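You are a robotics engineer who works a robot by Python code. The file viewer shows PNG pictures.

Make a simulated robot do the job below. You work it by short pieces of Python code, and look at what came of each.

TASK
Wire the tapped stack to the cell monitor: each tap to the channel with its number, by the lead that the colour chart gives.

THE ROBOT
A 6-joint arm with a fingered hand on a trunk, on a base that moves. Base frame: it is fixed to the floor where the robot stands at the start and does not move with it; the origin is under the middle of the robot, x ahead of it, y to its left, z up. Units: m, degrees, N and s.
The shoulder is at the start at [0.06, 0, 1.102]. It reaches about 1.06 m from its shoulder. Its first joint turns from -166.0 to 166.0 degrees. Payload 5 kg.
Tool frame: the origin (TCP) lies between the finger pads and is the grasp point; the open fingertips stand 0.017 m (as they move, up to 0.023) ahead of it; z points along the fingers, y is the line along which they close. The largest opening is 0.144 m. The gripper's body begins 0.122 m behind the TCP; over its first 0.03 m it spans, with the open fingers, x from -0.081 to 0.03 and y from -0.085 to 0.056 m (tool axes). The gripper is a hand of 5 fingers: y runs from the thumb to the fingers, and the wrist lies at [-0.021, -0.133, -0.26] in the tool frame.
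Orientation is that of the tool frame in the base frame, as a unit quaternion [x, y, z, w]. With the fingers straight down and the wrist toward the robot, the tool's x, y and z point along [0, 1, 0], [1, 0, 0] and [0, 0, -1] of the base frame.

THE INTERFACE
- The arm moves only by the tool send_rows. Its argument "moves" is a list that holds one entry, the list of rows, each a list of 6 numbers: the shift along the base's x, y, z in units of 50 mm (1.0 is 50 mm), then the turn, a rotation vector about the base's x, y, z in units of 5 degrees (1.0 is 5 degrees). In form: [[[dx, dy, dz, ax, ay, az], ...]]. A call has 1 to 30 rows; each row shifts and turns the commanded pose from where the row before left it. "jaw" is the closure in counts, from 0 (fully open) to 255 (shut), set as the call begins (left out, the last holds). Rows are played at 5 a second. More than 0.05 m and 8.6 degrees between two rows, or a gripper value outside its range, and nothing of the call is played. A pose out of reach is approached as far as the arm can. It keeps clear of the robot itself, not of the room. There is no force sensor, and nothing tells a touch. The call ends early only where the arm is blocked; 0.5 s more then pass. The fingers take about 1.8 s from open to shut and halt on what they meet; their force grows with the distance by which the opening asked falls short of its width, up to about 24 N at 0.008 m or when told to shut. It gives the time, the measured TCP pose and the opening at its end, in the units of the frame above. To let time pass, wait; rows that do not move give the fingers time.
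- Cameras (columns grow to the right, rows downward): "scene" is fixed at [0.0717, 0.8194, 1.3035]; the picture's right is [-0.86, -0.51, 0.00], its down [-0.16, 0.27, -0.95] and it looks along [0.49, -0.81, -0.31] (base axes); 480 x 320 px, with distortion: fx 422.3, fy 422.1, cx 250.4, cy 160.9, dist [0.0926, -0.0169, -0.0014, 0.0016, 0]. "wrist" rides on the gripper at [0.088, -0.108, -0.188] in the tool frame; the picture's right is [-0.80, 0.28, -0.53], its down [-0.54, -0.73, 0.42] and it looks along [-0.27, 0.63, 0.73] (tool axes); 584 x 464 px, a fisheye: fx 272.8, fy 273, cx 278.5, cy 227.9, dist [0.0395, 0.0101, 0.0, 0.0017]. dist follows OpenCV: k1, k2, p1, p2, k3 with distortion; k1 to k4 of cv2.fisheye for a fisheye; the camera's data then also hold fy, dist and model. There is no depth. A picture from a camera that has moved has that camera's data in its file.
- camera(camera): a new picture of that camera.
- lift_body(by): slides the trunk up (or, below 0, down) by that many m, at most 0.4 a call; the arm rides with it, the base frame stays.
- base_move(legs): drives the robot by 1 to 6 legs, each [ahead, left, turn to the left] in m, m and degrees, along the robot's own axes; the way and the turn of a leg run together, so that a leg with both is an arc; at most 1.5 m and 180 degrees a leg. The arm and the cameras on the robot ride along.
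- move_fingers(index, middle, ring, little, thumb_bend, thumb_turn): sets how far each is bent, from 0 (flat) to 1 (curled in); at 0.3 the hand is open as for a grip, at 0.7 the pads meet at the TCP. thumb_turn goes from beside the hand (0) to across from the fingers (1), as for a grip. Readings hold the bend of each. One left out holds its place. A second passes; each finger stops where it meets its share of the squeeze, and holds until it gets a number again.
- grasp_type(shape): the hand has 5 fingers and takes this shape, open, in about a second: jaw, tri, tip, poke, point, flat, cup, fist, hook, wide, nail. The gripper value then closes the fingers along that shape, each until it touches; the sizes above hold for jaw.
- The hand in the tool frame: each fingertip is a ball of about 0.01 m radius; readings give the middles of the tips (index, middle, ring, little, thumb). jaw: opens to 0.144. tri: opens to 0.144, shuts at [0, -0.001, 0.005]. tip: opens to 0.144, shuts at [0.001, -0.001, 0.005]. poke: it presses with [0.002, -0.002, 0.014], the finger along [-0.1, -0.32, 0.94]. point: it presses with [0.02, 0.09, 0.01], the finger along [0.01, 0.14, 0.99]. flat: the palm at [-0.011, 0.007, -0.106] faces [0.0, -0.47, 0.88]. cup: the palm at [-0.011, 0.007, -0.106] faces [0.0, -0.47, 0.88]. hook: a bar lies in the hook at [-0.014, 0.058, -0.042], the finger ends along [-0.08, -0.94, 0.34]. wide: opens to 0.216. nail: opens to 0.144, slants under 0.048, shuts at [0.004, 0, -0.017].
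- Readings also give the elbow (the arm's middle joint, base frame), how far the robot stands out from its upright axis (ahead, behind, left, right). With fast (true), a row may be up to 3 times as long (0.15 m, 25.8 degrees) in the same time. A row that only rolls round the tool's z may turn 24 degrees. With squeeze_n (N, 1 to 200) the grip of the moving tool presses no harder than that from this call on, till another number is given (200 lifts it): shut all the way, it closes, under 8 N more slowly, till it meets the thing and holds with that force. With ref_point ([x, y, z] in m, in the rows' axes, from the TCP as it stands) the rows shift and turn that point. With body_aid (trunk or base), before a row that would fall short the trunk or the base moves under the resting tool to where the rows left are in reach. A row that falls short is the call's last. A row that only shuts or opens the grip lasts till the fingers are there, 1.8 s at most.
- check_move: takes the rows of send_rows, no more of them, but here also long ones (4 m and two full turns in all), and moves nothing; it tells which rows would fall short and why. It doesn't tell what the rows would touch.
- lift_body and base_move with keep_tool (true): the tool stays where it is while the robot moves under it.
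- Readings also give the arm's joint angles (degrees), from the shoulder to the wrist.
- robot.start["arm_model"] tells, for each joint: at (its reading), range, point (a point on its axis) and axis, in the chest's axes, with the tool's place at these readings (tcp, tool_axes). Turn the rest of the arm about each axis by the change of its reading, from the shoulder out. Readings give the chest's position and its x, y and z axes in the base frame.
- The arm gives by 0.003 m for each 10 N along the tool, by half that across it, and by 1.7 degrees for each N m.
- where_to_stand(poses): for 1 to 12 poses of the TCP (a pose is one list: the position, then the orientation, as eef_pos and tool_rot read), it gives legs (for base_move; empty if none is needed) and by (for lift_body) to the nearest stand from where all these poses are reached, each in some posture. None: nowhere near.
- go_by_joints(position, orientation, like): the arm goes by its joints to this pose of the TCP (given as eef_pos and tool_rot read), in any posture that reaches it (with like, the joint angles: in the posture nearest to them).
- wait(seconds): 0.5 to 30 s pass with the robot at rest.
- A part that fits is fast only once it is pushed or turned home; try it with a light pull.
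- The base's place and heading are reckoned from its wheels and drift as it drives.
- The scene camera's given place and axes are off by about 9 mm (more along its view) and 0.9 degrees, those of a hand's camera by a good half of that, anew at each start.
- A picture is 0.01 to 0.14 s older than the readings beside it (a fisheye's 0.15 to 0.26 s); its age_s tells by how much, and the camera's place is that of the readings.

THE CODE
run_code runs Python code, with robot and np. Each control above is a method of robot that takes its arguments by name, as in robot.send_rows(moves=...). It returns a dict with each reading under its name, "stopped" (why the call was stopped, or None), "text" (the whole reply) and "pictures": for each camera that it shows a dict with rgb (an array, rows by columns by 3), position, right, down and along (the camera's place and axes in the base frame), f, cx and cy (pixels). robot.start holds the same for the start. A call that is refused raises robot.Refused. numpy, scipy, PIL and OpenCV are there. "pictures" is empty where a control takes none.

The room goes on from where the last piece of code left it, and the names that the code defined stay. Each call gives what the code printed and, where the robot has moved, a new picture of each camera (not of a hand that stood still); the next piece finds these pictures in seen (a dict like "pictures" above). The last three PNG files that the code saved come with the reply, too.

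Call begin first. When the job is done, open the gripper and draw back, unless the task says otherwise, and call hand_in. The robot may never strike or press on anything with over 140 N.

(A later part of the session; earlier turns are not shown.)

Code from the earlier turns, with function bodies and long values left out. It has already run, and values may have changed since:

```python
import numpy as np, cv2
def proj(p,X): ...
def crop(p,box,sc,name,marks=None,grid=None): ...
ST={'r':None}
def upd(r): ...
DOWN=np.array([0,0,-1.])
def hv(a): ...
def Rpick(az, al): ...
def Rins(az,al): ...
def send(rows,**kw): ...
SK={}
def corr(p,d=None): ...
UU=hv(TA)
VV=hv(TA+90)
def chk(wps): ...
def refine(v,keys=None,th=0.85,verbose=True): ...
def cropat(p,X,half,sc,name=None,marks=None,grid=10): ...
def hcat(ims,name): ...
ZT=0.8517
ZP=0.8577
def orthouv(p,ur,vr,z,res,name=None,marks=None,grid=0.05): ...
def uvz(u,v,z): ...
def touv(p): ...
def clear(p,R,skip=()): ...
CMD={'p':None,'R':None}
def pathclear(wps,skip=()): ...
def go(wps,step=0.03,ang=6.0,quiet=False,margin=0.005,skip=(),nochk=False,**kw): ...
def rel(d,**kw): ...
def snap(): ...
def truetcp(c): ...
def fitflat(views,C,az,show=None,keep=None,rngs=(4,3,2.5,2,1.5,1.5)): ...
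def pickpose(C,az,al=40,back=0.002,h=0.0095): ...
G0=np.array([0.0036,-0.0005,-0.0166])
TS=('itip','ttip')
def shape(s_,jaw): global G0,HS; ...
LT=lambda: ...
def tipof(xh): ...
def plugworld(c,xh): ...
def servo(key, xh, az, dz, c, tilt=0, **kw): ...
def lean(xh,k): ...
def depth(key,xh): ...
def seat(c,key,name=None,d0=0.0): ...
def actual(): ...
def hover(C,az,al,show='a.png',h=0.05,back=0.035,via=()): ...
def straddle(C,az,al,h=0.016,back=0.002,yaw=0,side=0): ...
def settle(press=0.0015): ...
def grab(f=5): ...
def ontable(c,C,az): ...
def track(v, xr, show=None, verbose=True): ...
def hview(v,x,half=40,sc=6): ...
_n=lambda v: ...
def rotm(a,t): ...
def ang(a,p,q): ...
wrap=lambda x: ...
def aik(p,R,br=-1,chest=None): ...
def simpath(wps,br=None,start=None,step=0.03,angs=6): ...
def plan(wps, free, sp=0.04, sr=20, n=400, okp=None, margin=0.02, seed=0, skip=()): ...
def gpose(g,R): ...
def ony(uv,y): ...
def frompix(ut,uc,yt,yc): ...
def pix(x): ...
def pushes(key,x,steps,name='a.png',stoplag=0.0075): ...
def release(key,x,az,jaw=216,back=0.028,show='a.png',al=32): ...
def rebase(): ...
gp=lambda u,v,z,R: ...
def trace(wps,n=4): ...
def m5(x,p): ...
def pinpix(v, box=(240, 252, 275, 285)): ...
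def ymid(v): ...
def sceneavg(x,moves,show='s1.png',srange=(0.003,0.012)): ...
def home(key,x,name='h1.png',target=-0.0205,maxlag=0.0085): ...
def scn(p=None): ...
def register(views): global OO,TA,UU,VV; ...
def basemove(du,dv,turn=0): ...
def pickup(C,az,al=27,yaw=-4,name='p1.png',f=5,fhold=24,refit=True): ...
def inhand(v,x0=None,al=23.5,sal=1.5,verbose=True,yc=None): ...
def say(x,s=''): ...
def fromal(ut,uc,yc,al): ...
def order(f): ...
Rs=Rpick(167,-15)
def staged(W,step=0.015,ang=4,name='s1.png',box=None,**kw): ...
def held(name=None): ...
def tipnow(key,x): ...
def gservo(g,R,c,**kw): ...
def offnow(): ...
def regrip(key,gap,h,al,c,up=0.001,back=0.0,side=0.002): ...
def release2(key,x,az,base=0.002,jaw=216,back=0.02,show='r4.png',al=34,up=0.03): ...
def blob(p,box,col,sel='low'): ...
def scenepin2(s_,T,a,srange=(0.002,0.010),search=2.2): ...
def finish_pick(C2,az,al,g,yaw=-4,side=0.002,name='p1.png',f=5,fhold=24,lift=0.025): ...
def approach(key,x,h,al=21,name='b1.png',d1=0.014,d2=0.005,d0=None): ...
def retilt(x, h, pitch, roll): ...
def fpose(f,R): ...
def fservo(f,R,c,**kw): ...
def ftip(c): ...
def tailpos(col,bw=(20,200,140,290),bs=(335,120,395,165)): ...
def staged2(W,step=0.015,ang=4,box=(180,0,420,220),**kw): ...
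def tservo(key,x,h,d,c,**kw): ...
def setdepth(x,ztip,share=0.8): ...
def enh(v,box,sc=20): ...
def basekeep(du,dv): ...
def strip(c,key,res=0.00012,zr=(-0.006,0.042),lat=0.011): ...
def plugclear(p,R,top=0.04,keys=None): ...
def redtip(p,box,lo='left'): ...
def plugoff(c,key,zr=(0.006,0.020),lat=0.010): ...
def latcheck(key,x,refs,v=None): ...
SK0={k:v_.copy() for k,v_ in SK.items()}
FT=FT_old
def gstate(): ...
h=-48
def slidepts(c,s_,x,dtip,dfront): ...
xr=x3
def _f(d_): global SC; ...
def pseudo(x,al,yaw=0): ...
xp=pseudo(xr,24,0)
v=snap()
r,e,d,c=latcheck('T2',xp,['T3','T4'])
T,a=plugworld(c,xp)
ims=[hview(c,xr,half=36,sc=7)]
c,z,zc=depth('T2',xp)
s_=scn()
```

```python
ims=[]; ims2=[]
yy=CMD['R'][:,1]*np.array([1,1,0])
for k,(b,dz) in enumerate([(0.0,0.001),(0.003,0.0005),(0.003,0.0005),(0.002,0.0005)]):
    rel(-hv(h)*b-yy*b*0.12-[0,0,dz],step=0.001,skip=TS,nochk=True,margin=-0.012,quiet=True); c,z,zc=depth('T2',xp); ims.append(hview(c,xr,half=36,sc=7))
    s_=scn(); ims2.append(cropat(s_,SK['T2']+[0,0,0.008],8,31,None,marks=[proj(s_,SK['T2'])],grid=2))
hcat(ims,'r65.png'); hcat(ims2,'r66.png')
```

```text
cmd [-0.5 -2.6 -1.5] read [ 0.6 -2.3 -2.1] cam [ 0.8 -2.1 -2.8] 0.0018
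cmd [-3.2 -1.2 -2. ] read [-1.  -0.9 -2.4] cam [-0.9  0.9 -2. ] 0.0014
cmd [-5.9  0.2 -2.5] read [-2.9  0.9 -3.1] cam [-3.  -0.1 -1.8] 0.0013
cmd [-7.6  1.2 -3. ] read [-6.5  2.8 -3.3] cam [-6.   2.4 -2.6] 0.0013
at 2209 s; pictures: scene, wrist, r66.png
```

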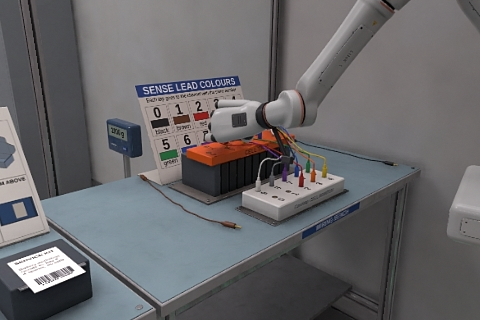

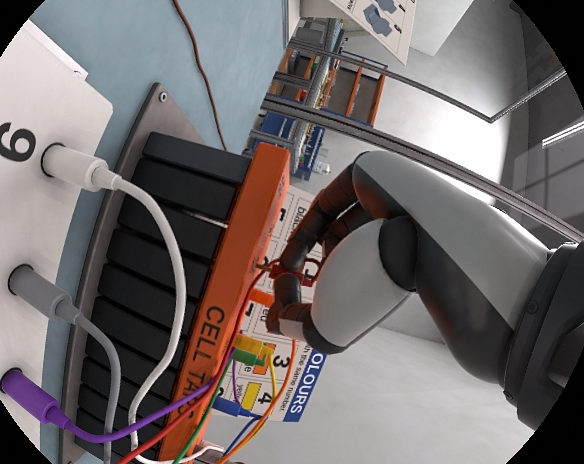

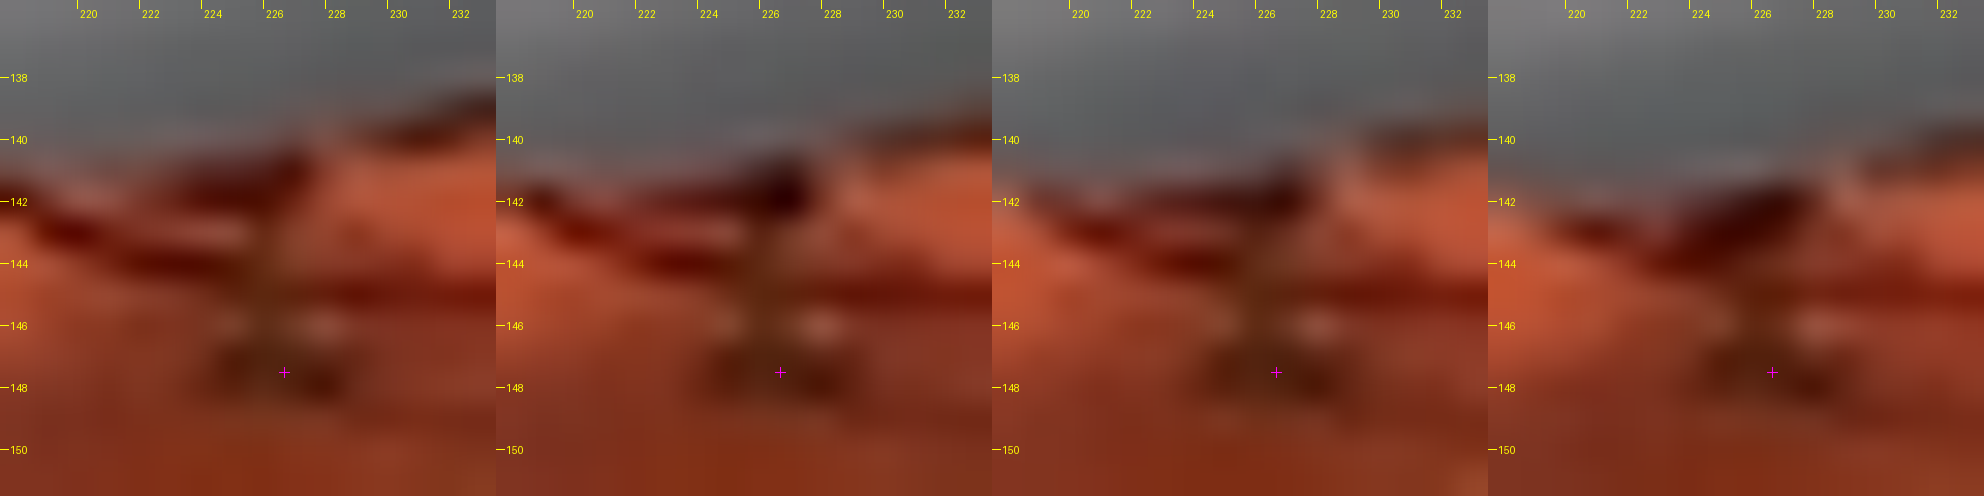

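```python
hcat([i.resize((480,480)) for i in ims],'r67.png'); hcat([strip(c,'T2'),strip(c,'T3'),strip(c,'T4')],'r68.png')
```

```text
at 2209 s; pictures: r67.png, r68.png
```

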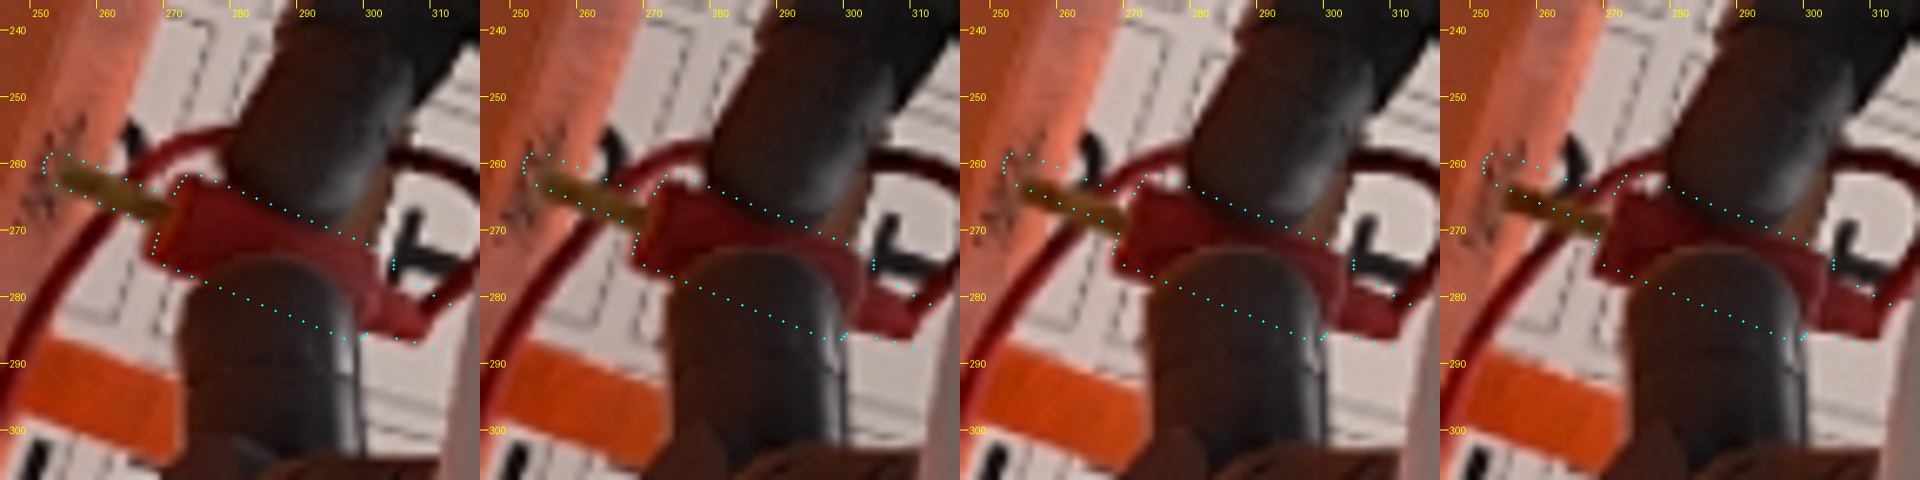

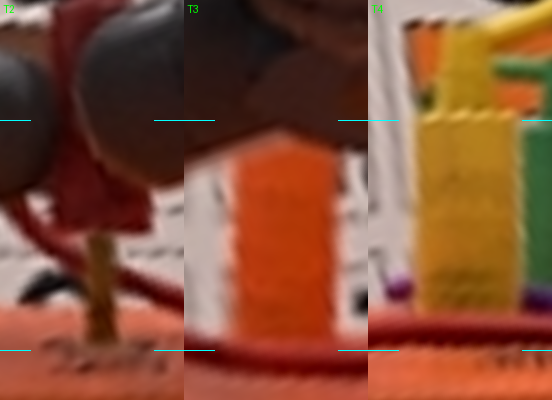

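```python
tp,tR=truetcp(c); Tt=tR.T@(SK['T2']-VV*0.0012+[0,0,-0.003]-tp); at=tR.T@DOWN
xr=np.r_[Tt-at*LT(),np.arctan2(at[2],at[0]),np.arcsin(at[1])]; say(xr)
z=pushes('T2',xr,[0.004,0.004,0.003,0.003],'r69.png',stoplag=0.0045)
```

```text
plug C [  2.5  -4.3 -13.5] alpha 23.9 yaw -0.1 tip [30.8 -4.3 -0.9] r -12.6 px [[251.2, 263.4], [286.1, 275.5]] 
cmd [-1.7 -2.4 -7.4] read [-0.3 -1.7 -4.5] cam [ 0.1  0.5 -6.1] 0.0013
cmd [ -1.7  -2.4 -11.4] read [-1.2 -1.  -9.5] cam [-1.5 -1.4 -8. ] 0.0013
cmd [ -1.7  -2.4 -14.4] read [ -0.7  -0.5 -10.2] cam [-0.9 -1.  -9.3] 0.0017
at 2213 s; pictures: scene, wrist, r69.png
```

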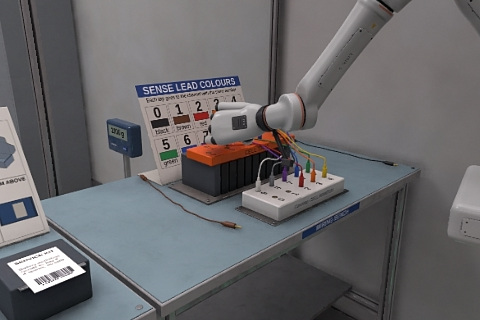

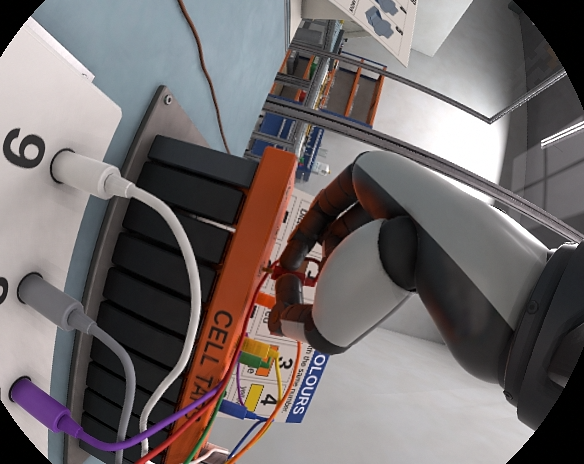

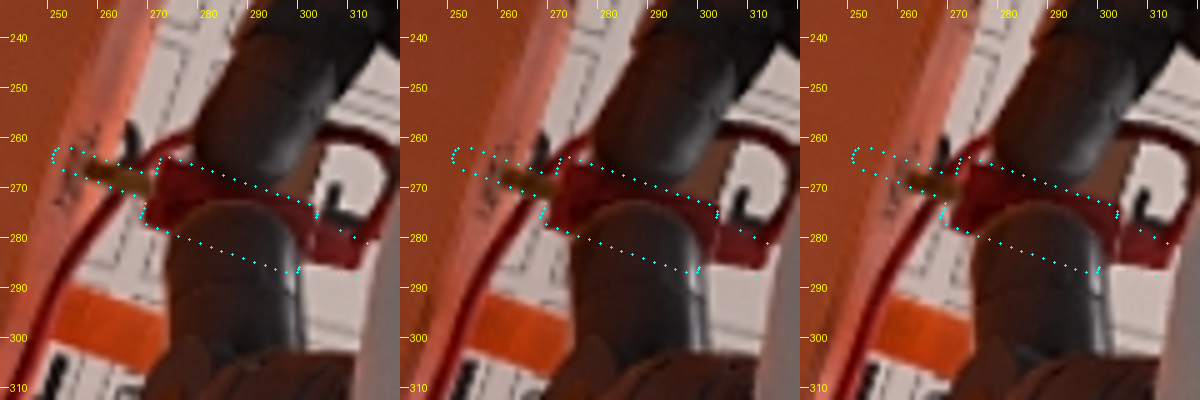

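```python
rel([0,0,0.004],step=0.002,skip=TS,nochk=True,margin=-0.025,quiet=True)
send([[0]*6]*2,jaw=216); v=snap(); c=corr(v); i1=hview(c,xr)
rel(-hv(h)*0.006+[0,0,0.004],step=0.003,skip=TS,nochk=True,margin=-0.02,quiet=True)
c=refine(snap()); offs=[plugoff(c,k,zr=(0.008,0.02))*np.linalg.norm((SK[k]-c['position'])[:2]) for k in ['T3','T4']]
hcat([i1,hview(c,xr),strip(c,'T2',zr=(-0.006,0.052)),strip(c,'T4',zr=(-0.006,0.052))],'r70.png')
```

```text
no sockets
T3 right offset mm 1.95 width 12.9 dist 0.286 -> mrad 6.82 [1.49 2.65]
T4 right offset mm 2.00 width 12.6 dist 0.249 -> mrad 8.03 [2.22 2.  ]
at 2217 s; pictures: scene, wrist, r70.png
```

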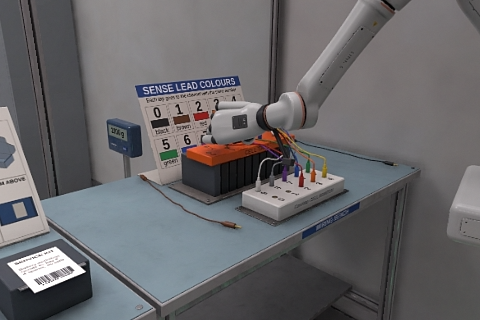

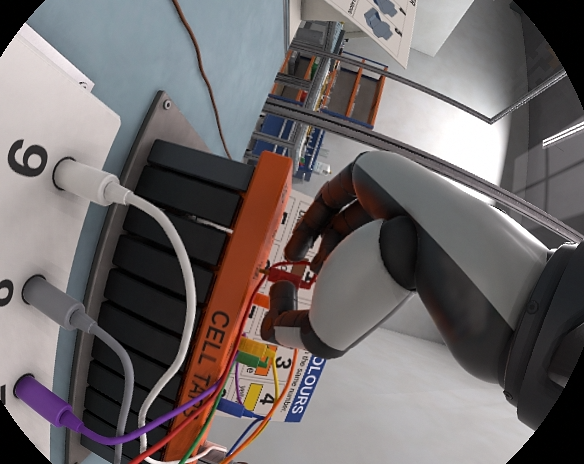

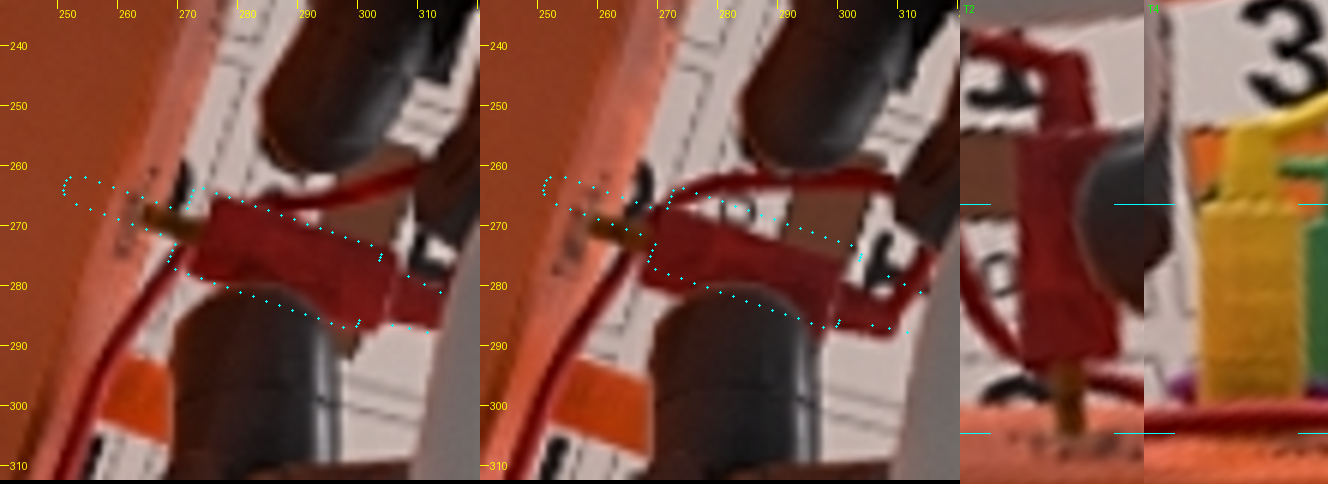

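```python
s_=scn()
hcat([cropat(s_,SK['T2']+[0,0,0.025],14,24,None,marks=[proj(s_,SK['T2'])],grid=2),crop(c,(240,235,330,310),9,None,grid=5)],'r71.png')
```

```text
at 2217 s; pictures: r71.png
```

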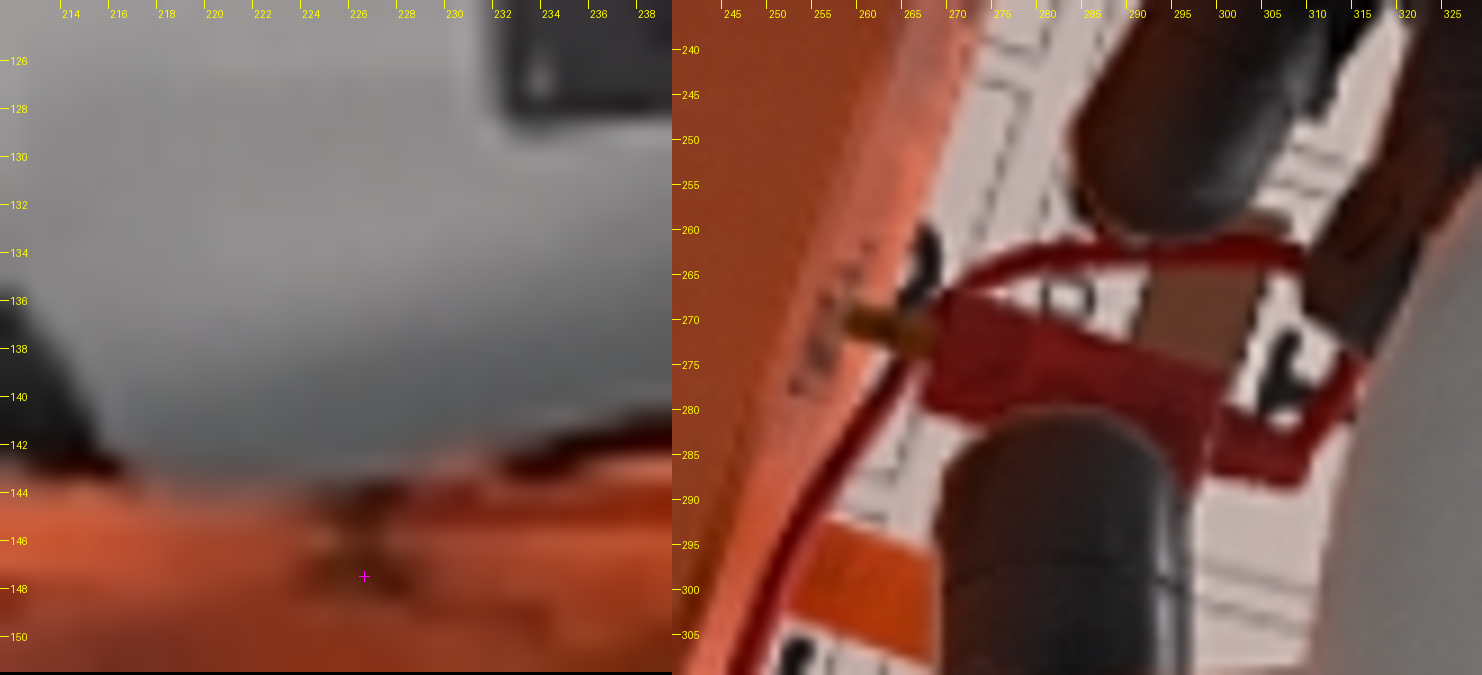

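```python
SK['T2']=SK0['T2']-VV*0.0014
try:
    xr2,o0,o1,ims=regrip('T2',0.009,-48,22,corr(snap()),up=0.002,back=-0.0005,side=0.001)
    hcat(ims,'r72.png')
finally:
    SK['T2']=SK0['T2'].copy()
```

```text
no sockets
plug C [  6.3  -1.8 -15.5] alpha 22.0 yaw 0.1 tip [35.  -1.7 -4. ] r -17.0 px [[249.8, 257.2], [284.7, 270.2]] 
closed 0.0065 [0.005, 0.011, -0.016] [0.0021, -0.0175, -0.0184]
offset free [ 0.8  1.3 -1. ] gripped [ 0.8  1.1 -1.2] 0.0038
at 2225 s; pictures: scene, wrist, r72.png
```

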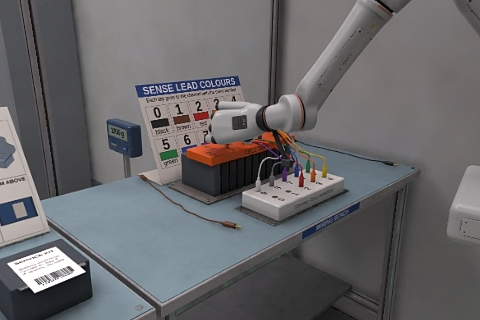

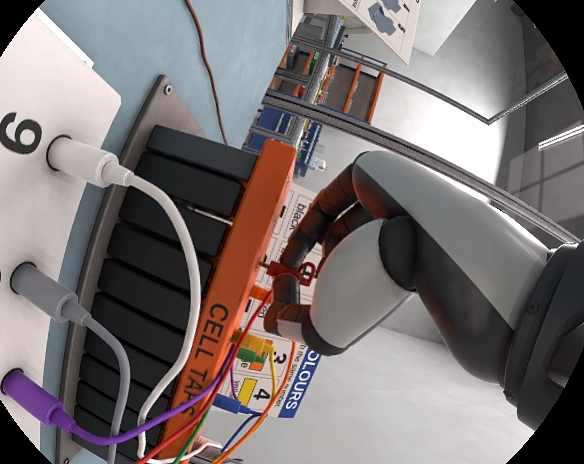

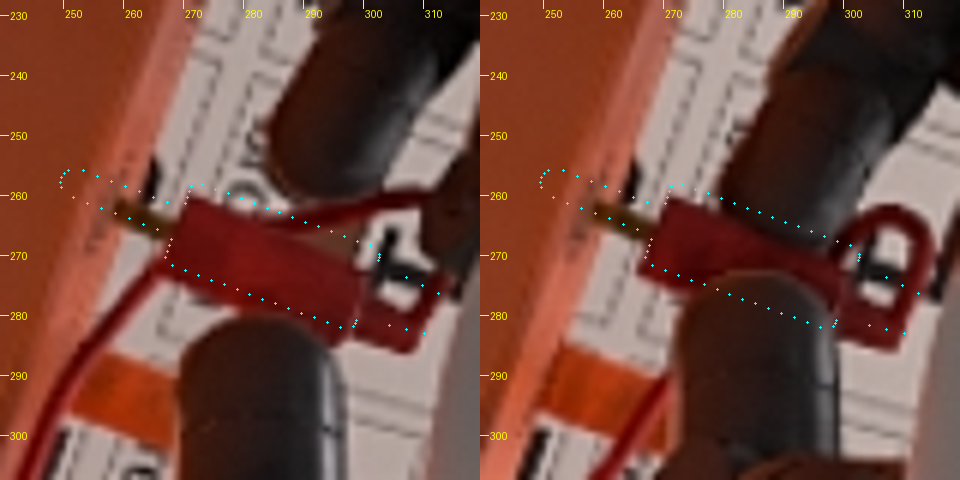

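```python
z=pushes('T2',xr2,[0.004,0.004,0.003,0.003,0.002],'r73.png',stoplag=0.0065)
```

```text
cmd [ -1.6  -2.3 -11.3] read [ -0.4   0.6 -10. ] cam [-0.7 -0.6 -8.8] 0.0038
cmd [ -1.6  -2.3 -15.3] read [ -1.3   1.  -12.3] cam [  0.5   0.4 -10.2] 0.0039
cmd [ -1.6  -2.3 -18.3] read [ -1.    0.5 -13.5] cam [ -0.8  -0.1 -12.8] 0.0045
cmd [ -1.6  -2.3 -21.3] read [ -0.5   1.3 -14.4] cam [  0.3   1.1 -12.9] 0.0046
at 2230 s; pictures: scene, wrist, r73.png
```

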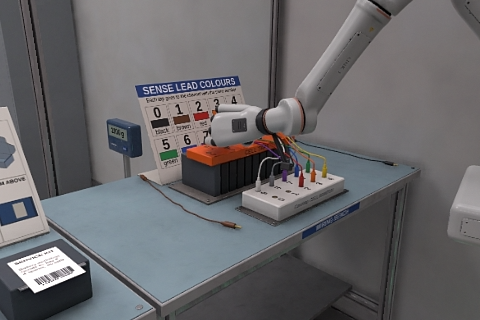

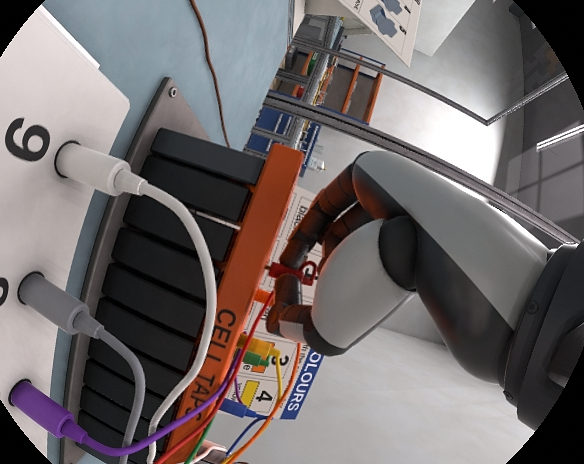

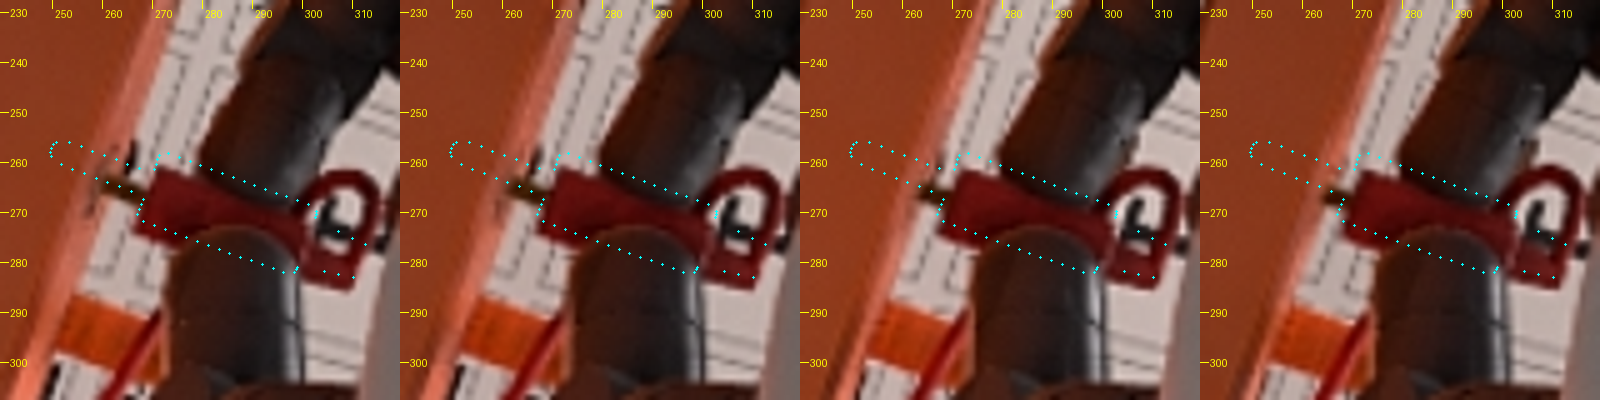

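```python
rel([0,0,-0.0015],step=0.0015,skip=TS,nochk=True,margin=-0.012,quiet=True)
ims=[]; x2=xr2.copy()
for (pi,ro) in [(2.5,0),(-2.5,0)]:
    x2=retilt(x2,-48,pi,ro); c,z,zc=depth('T2',xr2); ims.append(hview(c,xr2,half=36,sc=7))
hcat(ims,'r74.png')
```

```text
plug C [  6.3  -1.8 -15.5] alpha 24.5 yaw 0.1 tip [34.4 -1.7 -2.7] r -15.7 px [[249.6, 258.0], [284.7, 270.2]] 
cmd [ -2.7  -1.5 -22.7] read [ -2.    1.2 -18.1] cam [ -1.7   0.7 -18.7] 0.0046
plug C [  6.3  -1.8 -15.5] alpha 22.0 yaw 0.1 tip [35.  -1.7 -4. ] r -17.0 px [[249.8, 257.2], [284.7, 270.2]] 
cmd [ -1.6  -2.3 -22.8] read [ -0.9   0.4 -18.4] cam [ -0.2   0.8 -17.3] 0.0048
at 2234 s; pictures: scene, wrist, r74.png
```

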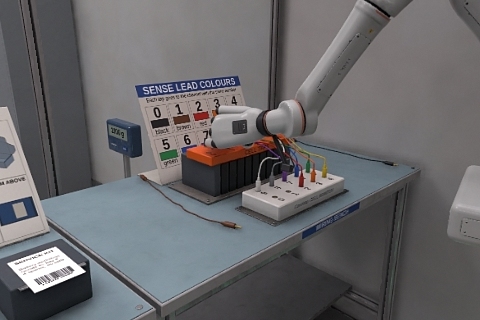

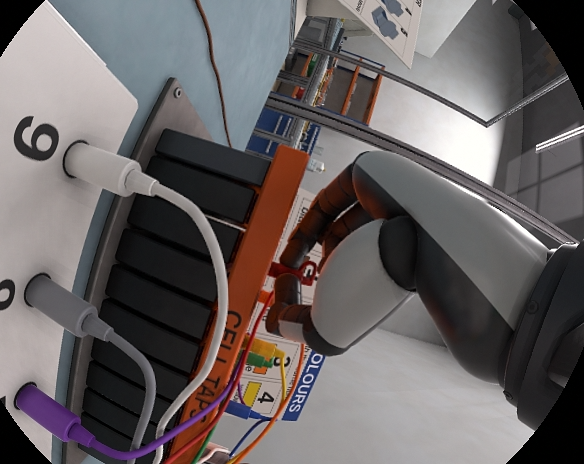

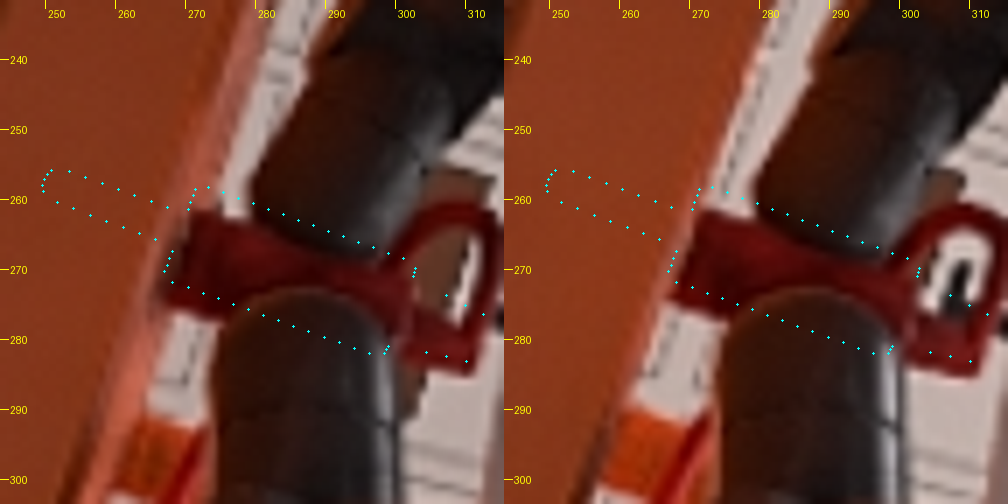

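```python
z=pushes('T2',xr2,[0.0015],'r75.png',stoplag=0.011)
c=release2('T2',xr2,-48,base=0.0,show='r76.png',al=34,back=0.025,up=0.03)
hcat([strip(c,k) for k in ['T2','T3','T4','T6']],'r77.png')
```

```text
cmd [ -1.6  -2.3 -24.3] read [ -0.7   0.7 -18.8] cam [ -0.    1.  -17.6] 0.0047
cmd [ -1.6  -2.3 -24.3] read [ -0.8   0.7 -18.7] cam [ -0.    1.1 -17.6] 0.0047
t 2240.8 uvz [0.7188 0.0244 1.0313] err [ 1.8 -0.  -1.8] deg 0.2 q [-16.4  24.6 113.4  54.  -31.8 -92. ] w 0.0235 clr (0.0322, 'cover', 'idip')
refine 1 rms 0.01 [-0.4 -1.2 -0.1] [ 0.27 -0.08  0.01]
T2 gap mm -0.0 res 0.29
at 2241 s; pictures: scene, wrist, r75.png, r76.png, r77.png
```

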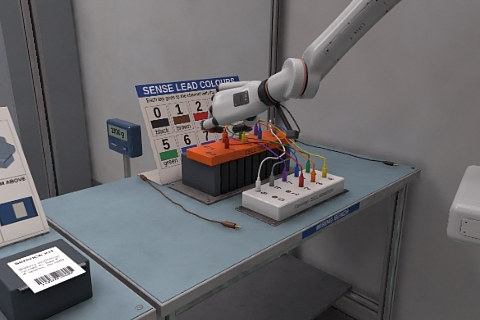

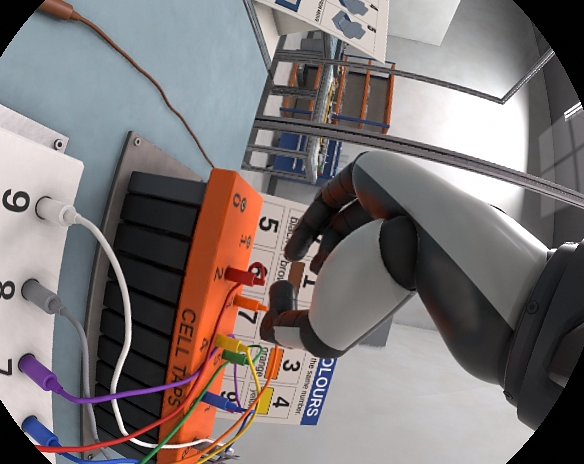

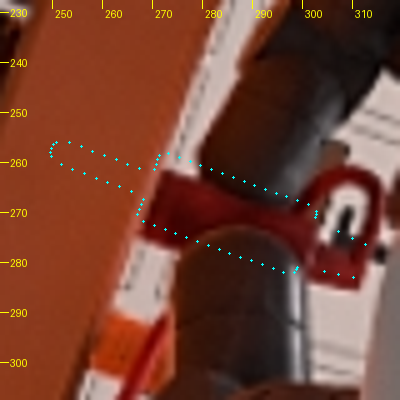

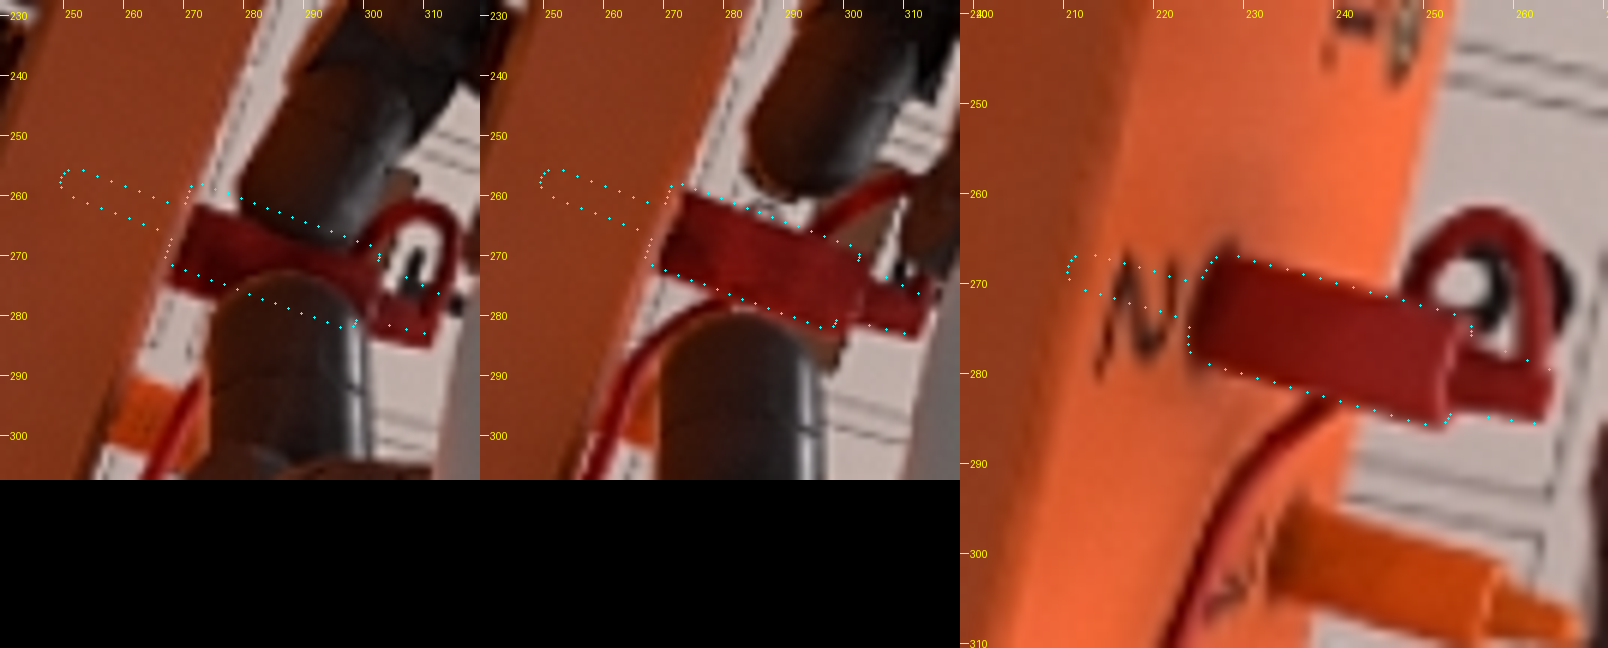

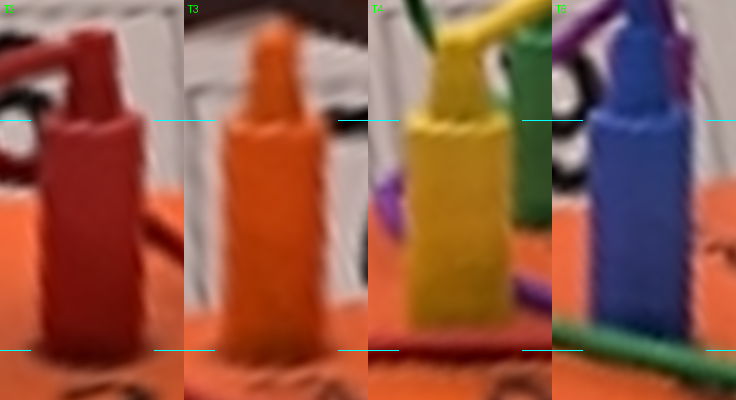

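```python
g=CMD['p']+CMD['R']@G0
W=[gpose(g+[0,0,0.07]-UU*0.01,Rins(-46,26)),gpose(uvz(0.69,0.0,1.14),Rins(-13,26)),gpose(uvz(0.65,-0.02,1.15),Rs)]
print(chk(W),pathclear(W,skip=TS))
go(W,step=0.025,ang=6,skip=TS)
basekeep(0.0,0.08)
v1=snap(); c=refine(v1)
hcat([orthouv(c,(0.66,0.84),(-0.28,0.14),0.978,0.0005,None,grid=0.05),orthouv(c,(0.42,0.65),(-0.22,0.26),0.8957,0.0005,None,grid=0.05)],'b1.png')
Cb,azb=fitflat([c],uvz(0.55,0.176,ZP),185,'b2.png')[:2]
for al in (24,27):
    p,R=pickpose(Cb,azb-4,al); p2,R2=pickpose(Cb,azb-4,al,h=0.05,back=0.035); print(aik(p,R),aik(p2,R2),clear(p,R,TS)[:4],clear(p2,R2)[:3],plugclear(p,R,0.08))
```

```text
every row is in reach (0.0706, 'cover', 'idip')
t 2246.0 uvz [ 0.6589 -0.0185  1.1334] err [ 1.4  0.6 -1.5] deg 0.1 q [   7.3   21.    87.7 -118.4  -70.8   91.9] w 0.0235 clr (0.0706, 'cover', 'idip')
[-0.038, -0.1356, -0.4] None base uv [-0.0061 -0.1408  0.    ]
refine 3 rms 0.01 [-0.2  0.2  0.1] [-0.09 -0.06  0.02]
flat fit uv [0.5489 0.1756 0.8577] az 184.8 med res 0.15
[  -4.5376   62.4963   65.5928 -113.0551  -91.9542  110.8312] [  -4.3756   64.5416   55.2368 -110.3184 -100.6067  119.7466] [(0.0055, 'cover', 'flange'), (0.0058, 'table', 'idip'), (0.022, 'mflange', 'tip_j'), (0.0256, 'stack', 'flange')] [(0.0229, 'cover', 'palm2'), (0.0392, 'table', 'itip'), (0.0488, 'monitor', 'tip_j')] [(0.0615, 'T3', 18), (0.0618, 'M9', 13)]
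[  -4.4835   65.1205   61.5464 -111.5498  -96.5632  115.4961] [  -4.3264   67.6555   50.3361 -108.0026 -105.8246  125.0554] [(-0.0031, 'cover', 'flange'), (0.0043, 'table', 'rpip'), (0.0186, 'stack', 'flange'), (0.022, 'mflange', 'tip_j')] [(0.0193, 'cover', 'palm2'), (0.0393, 'table', 'itip'), (0.0455, 'stack', 'palm2')] [(0.0566, 'T3', 18), (0.0624, 'M9', 13)]
at 2249 s; pictures: scene, wrist, b1.png, b2.png
```

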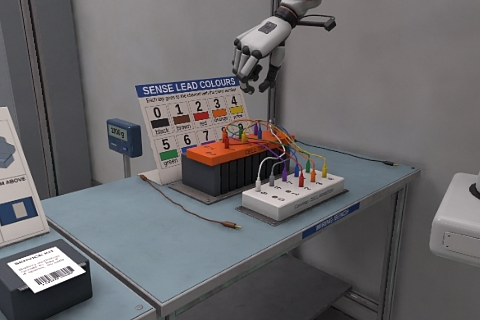

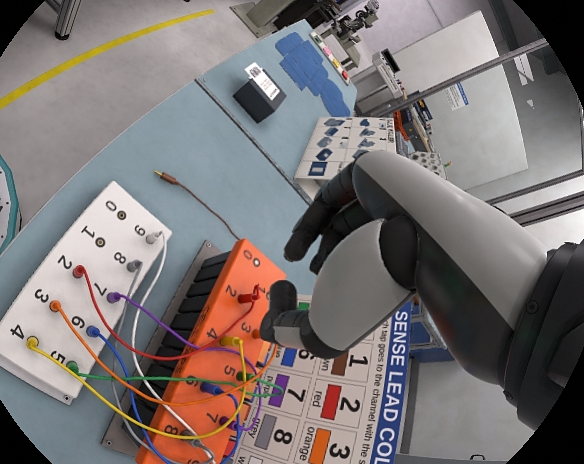

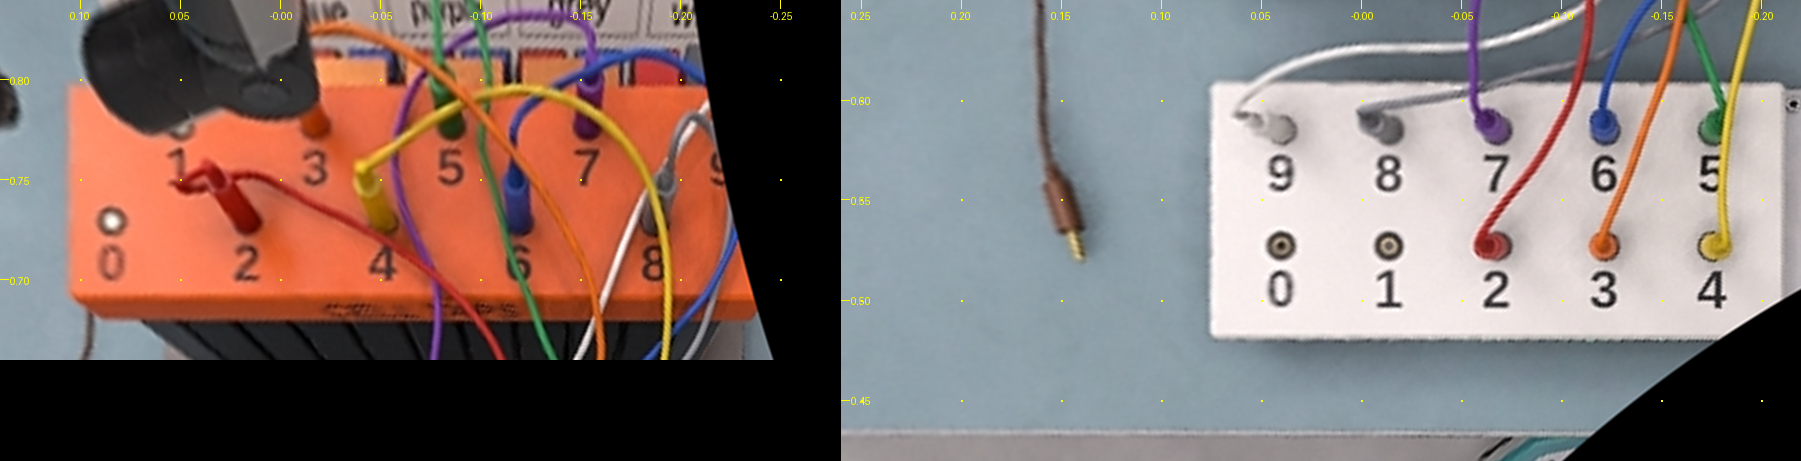

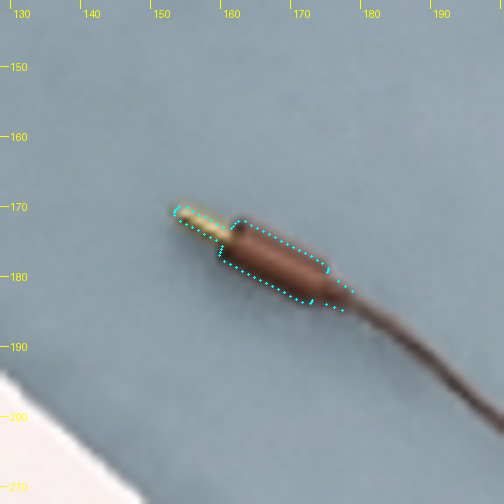

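```python
Rp=Rpick(167,0)
go([gpose(uvz(0.56,0.12,1.08),Rp)],step=0.025,ang=5,skip=TS)
r=upd(robot.grasp_type(shape='poke')); upd(robot.wait(seconds=0.7)); print(ST['r']['fingertips'][0],FT)
c=refine(snap()); F0=uvz(0.553,0.150,ZT+0.045); print(clear(*fpose(F0-[0,0,0.033],Rp),TS)[:4],plugclear(*fpose(F0-[0,0,0.033],Rp),0.08))
fservo(F0,Rp,c,step=0.015,skip=TS,margin=-0.02); c=refine(snap()); print(ftip(c))
hcat([crop(c,(150,150,400,400),3,None),crop(scn(),(170,150,290,250),7,None)],'b3.png')
```

```text
t 2251.8 uvz [0.5623 0.1189 1.0647] err [-1.6 -1.3  1.3] deg 0.3 q [   0.7   21.1   97.  -118.1  -71.1  100.7] w 0.0235 clr (0.1534, 'cover', 'rdip')
[0.0031, 0.0001, 0.0042] [0.0042 0.0003 0.0037]
refine 4 rms 0.01 [ 0.2 -0.2  0.3] [0.13 0.08 0.01]
[(0.0097, 'monitor', 'tip_j'), (0.0254, 'mflange', 'tip_j'), (0.0287, 'table', 'idip'), (0.0833, 'cover', 'palm')] [(0.0303, 'M9', 16), (0.0676, 'M8', 17)]
t 2257.4 uvz [0.557  0.1487 0.8982] err [-1.4 -1.2 -1.4] deg 0.3 q [  -2.2   35.8  101.1 -112.3  -54.4   80.3] w 0.0002 clr (0.0249, 'monitor', 'tip_j')
refine 3 rms 0.01 [-0.  -0.7  0. ] [ 0.04  0.02 -0.06]
[0.553  0.1493 0.0443]
at 2258 s; pictures: scene, wrist, b3.png
```

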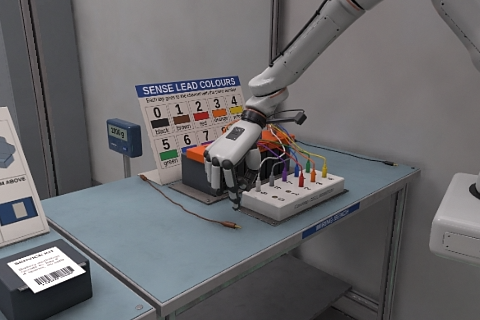

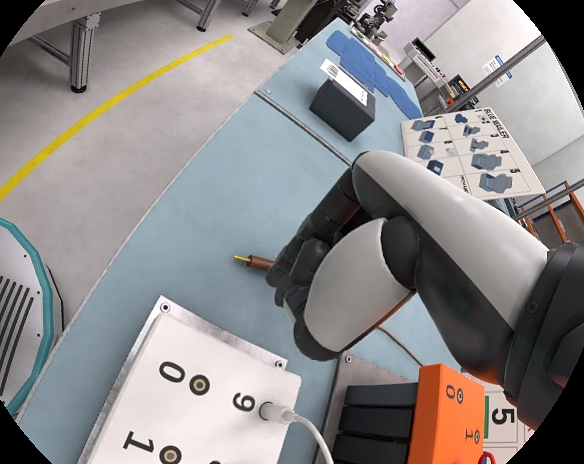

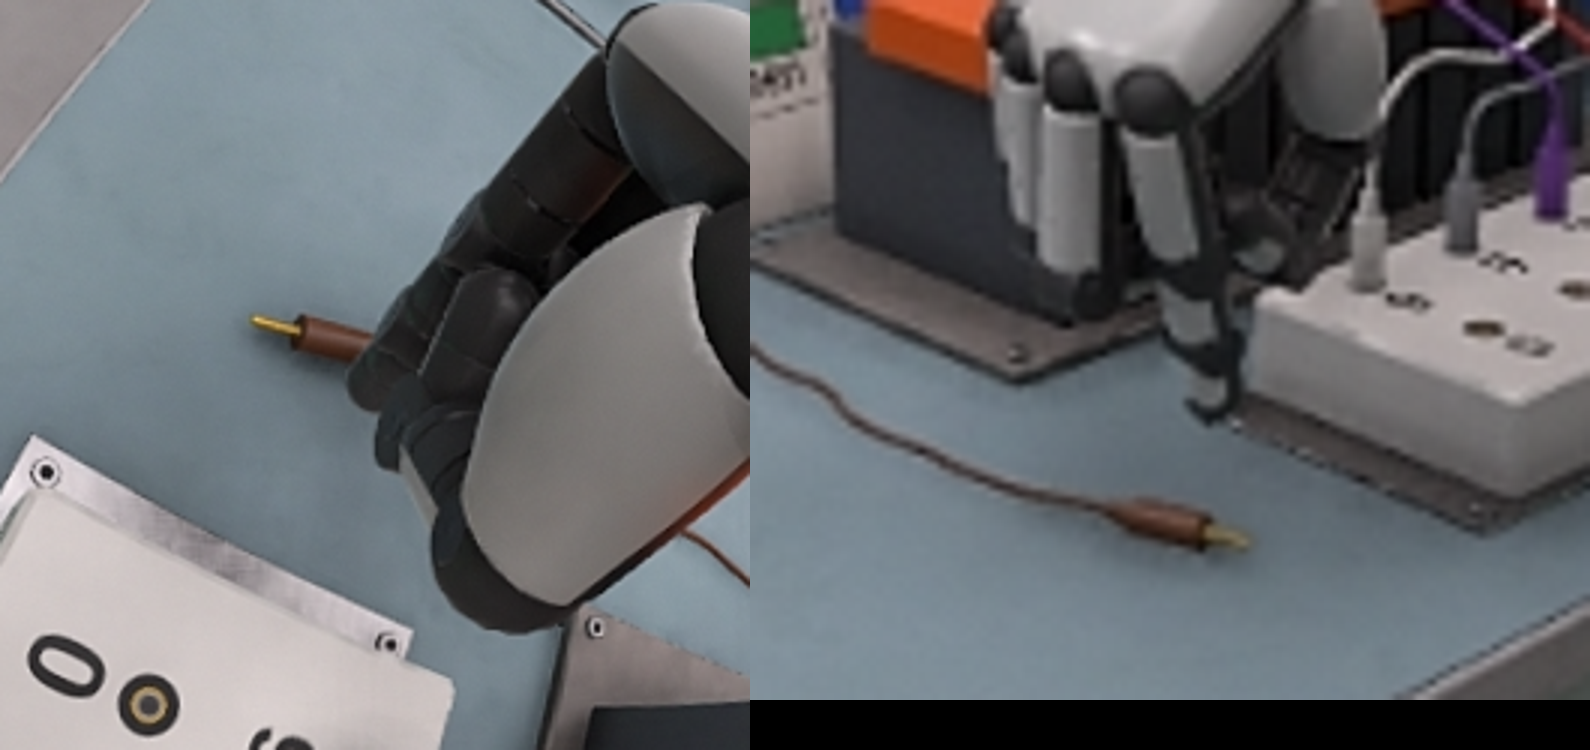

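```python
fservo(uvz(0.553,0.151,ZT+0.012),Rp,c,step=0.006,skip=TS,margin=-0.02,quiet=True); c=refine(snap(),verbose=False); print(ftip(c))
ims=[]
for d in [(0.001,0.04),(0.005,0.03),(0.007,0.025)]:
    rel(UU*d[0]+VV*d[1],step=0.005,skip=TS,margin=-0.02,quiet=True); ims.append(crop(scn(),(160,170,270,255),5,None))
rel(-VV*0.006,step=0.004,skip=TS,margin=-0.02,quiet=True); rel([0,0,0.09],step=0.015,skip=TS,margin=-0.02,quiet=True)
shape('nail',216)
c=refine(snap()); hcat(ims,'b4.png'); orthouv(c,(0.44,0.75),(0.08,0.4),ZP,0.0006,'b5.png',grid=0.05)
```

```text
[0.5541 0.1512 0.013 ]
nail 0.0223 [0.0037, 0.0221, -0.016] [0.0026, -0.0213, -0.0181]
no sockets
at 2274 s; pictures: scene, wrist, b4.png, b5.png
```

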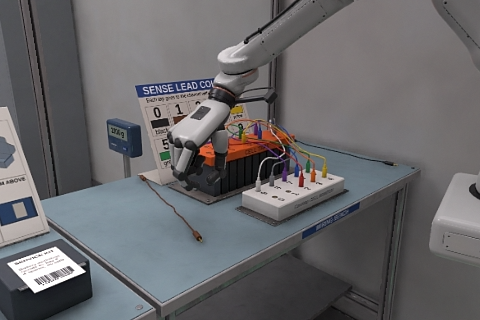

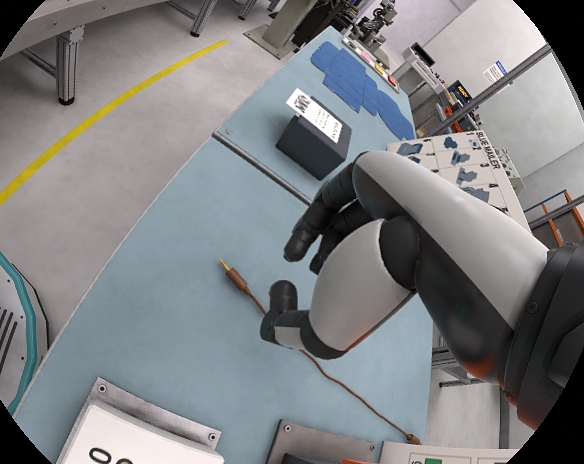

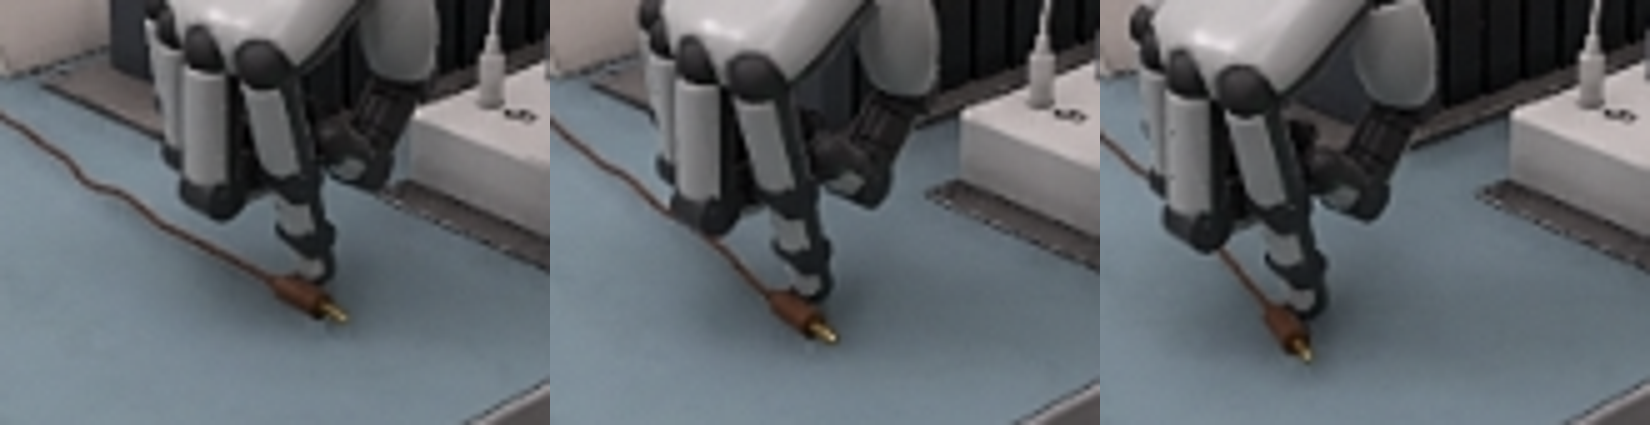

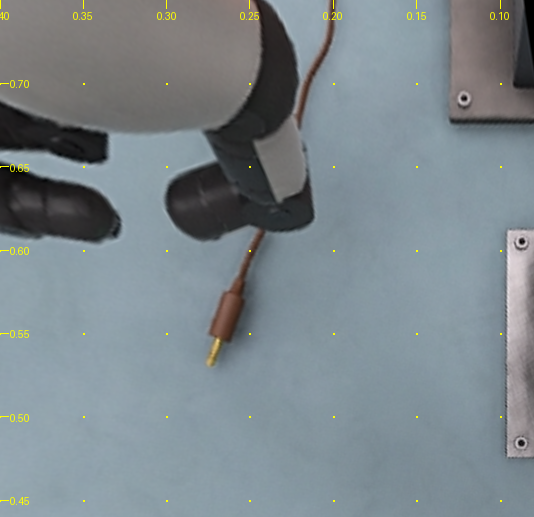

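```python
Cb,azb=fitflat([c],uvz(0.561,0.2635,ZP),147,'b6.png')[:2]
for al in (25,27):
    p,R=pickpose(Cb,azb-4,al); p2,R2=pickpose(Cb,azb-4,al,h=0.05,back=0.035); print(aik(p,R),aik(p2,R2),clear(p,R,TS)[:4],clear(p2,R2)[:3],plugclear(p,R,0.08))
```

```text
flat fit uv [0.5599 0.2641 0.8577] az 147.0 med res 0.09
[  -7.9751   52.8613   84.9881 -102.3826  -56.8872  112.1257] [  -5.8714   51.6172   80.1293 -105.9451  -62.1237  119.5669] [(0.0058, 'table', 'tip_j'), (0.0511, 'cover', 'flange'), (0.0696, 'stack', 'flange'), (0.0928, 'monitor', 'flange')] [(0.0392, 'table', 'itip'), (0.0464, 'cover', 'palm2'), (0.0705, 'stack', 'flange')] [(0.0542, 'M9', 18), (0.0864, 'M8', 18)]
[  -7.5001   54.0221   83.5034 -101.841   -59.3047  114.0672] [  -5.4315   52.8363   78.5736 -105.0917  -64.5565  121.4012] [(0.0043, 'table', 'rpip'), (0.0452, 'cover', 'flange'), (0.0637, 'stack', 'flange'), (0.089, 'monitor', 'flange')] [(0.0393, 'table', 'itip'), (0.0419, 'cover', 'palm2'), (0.0648, 'stack', 'flange')] [(0.0516, 'M9', 18), (0.0833, 'M8', 18)]
at 2274 s; pictures: b6.png
```

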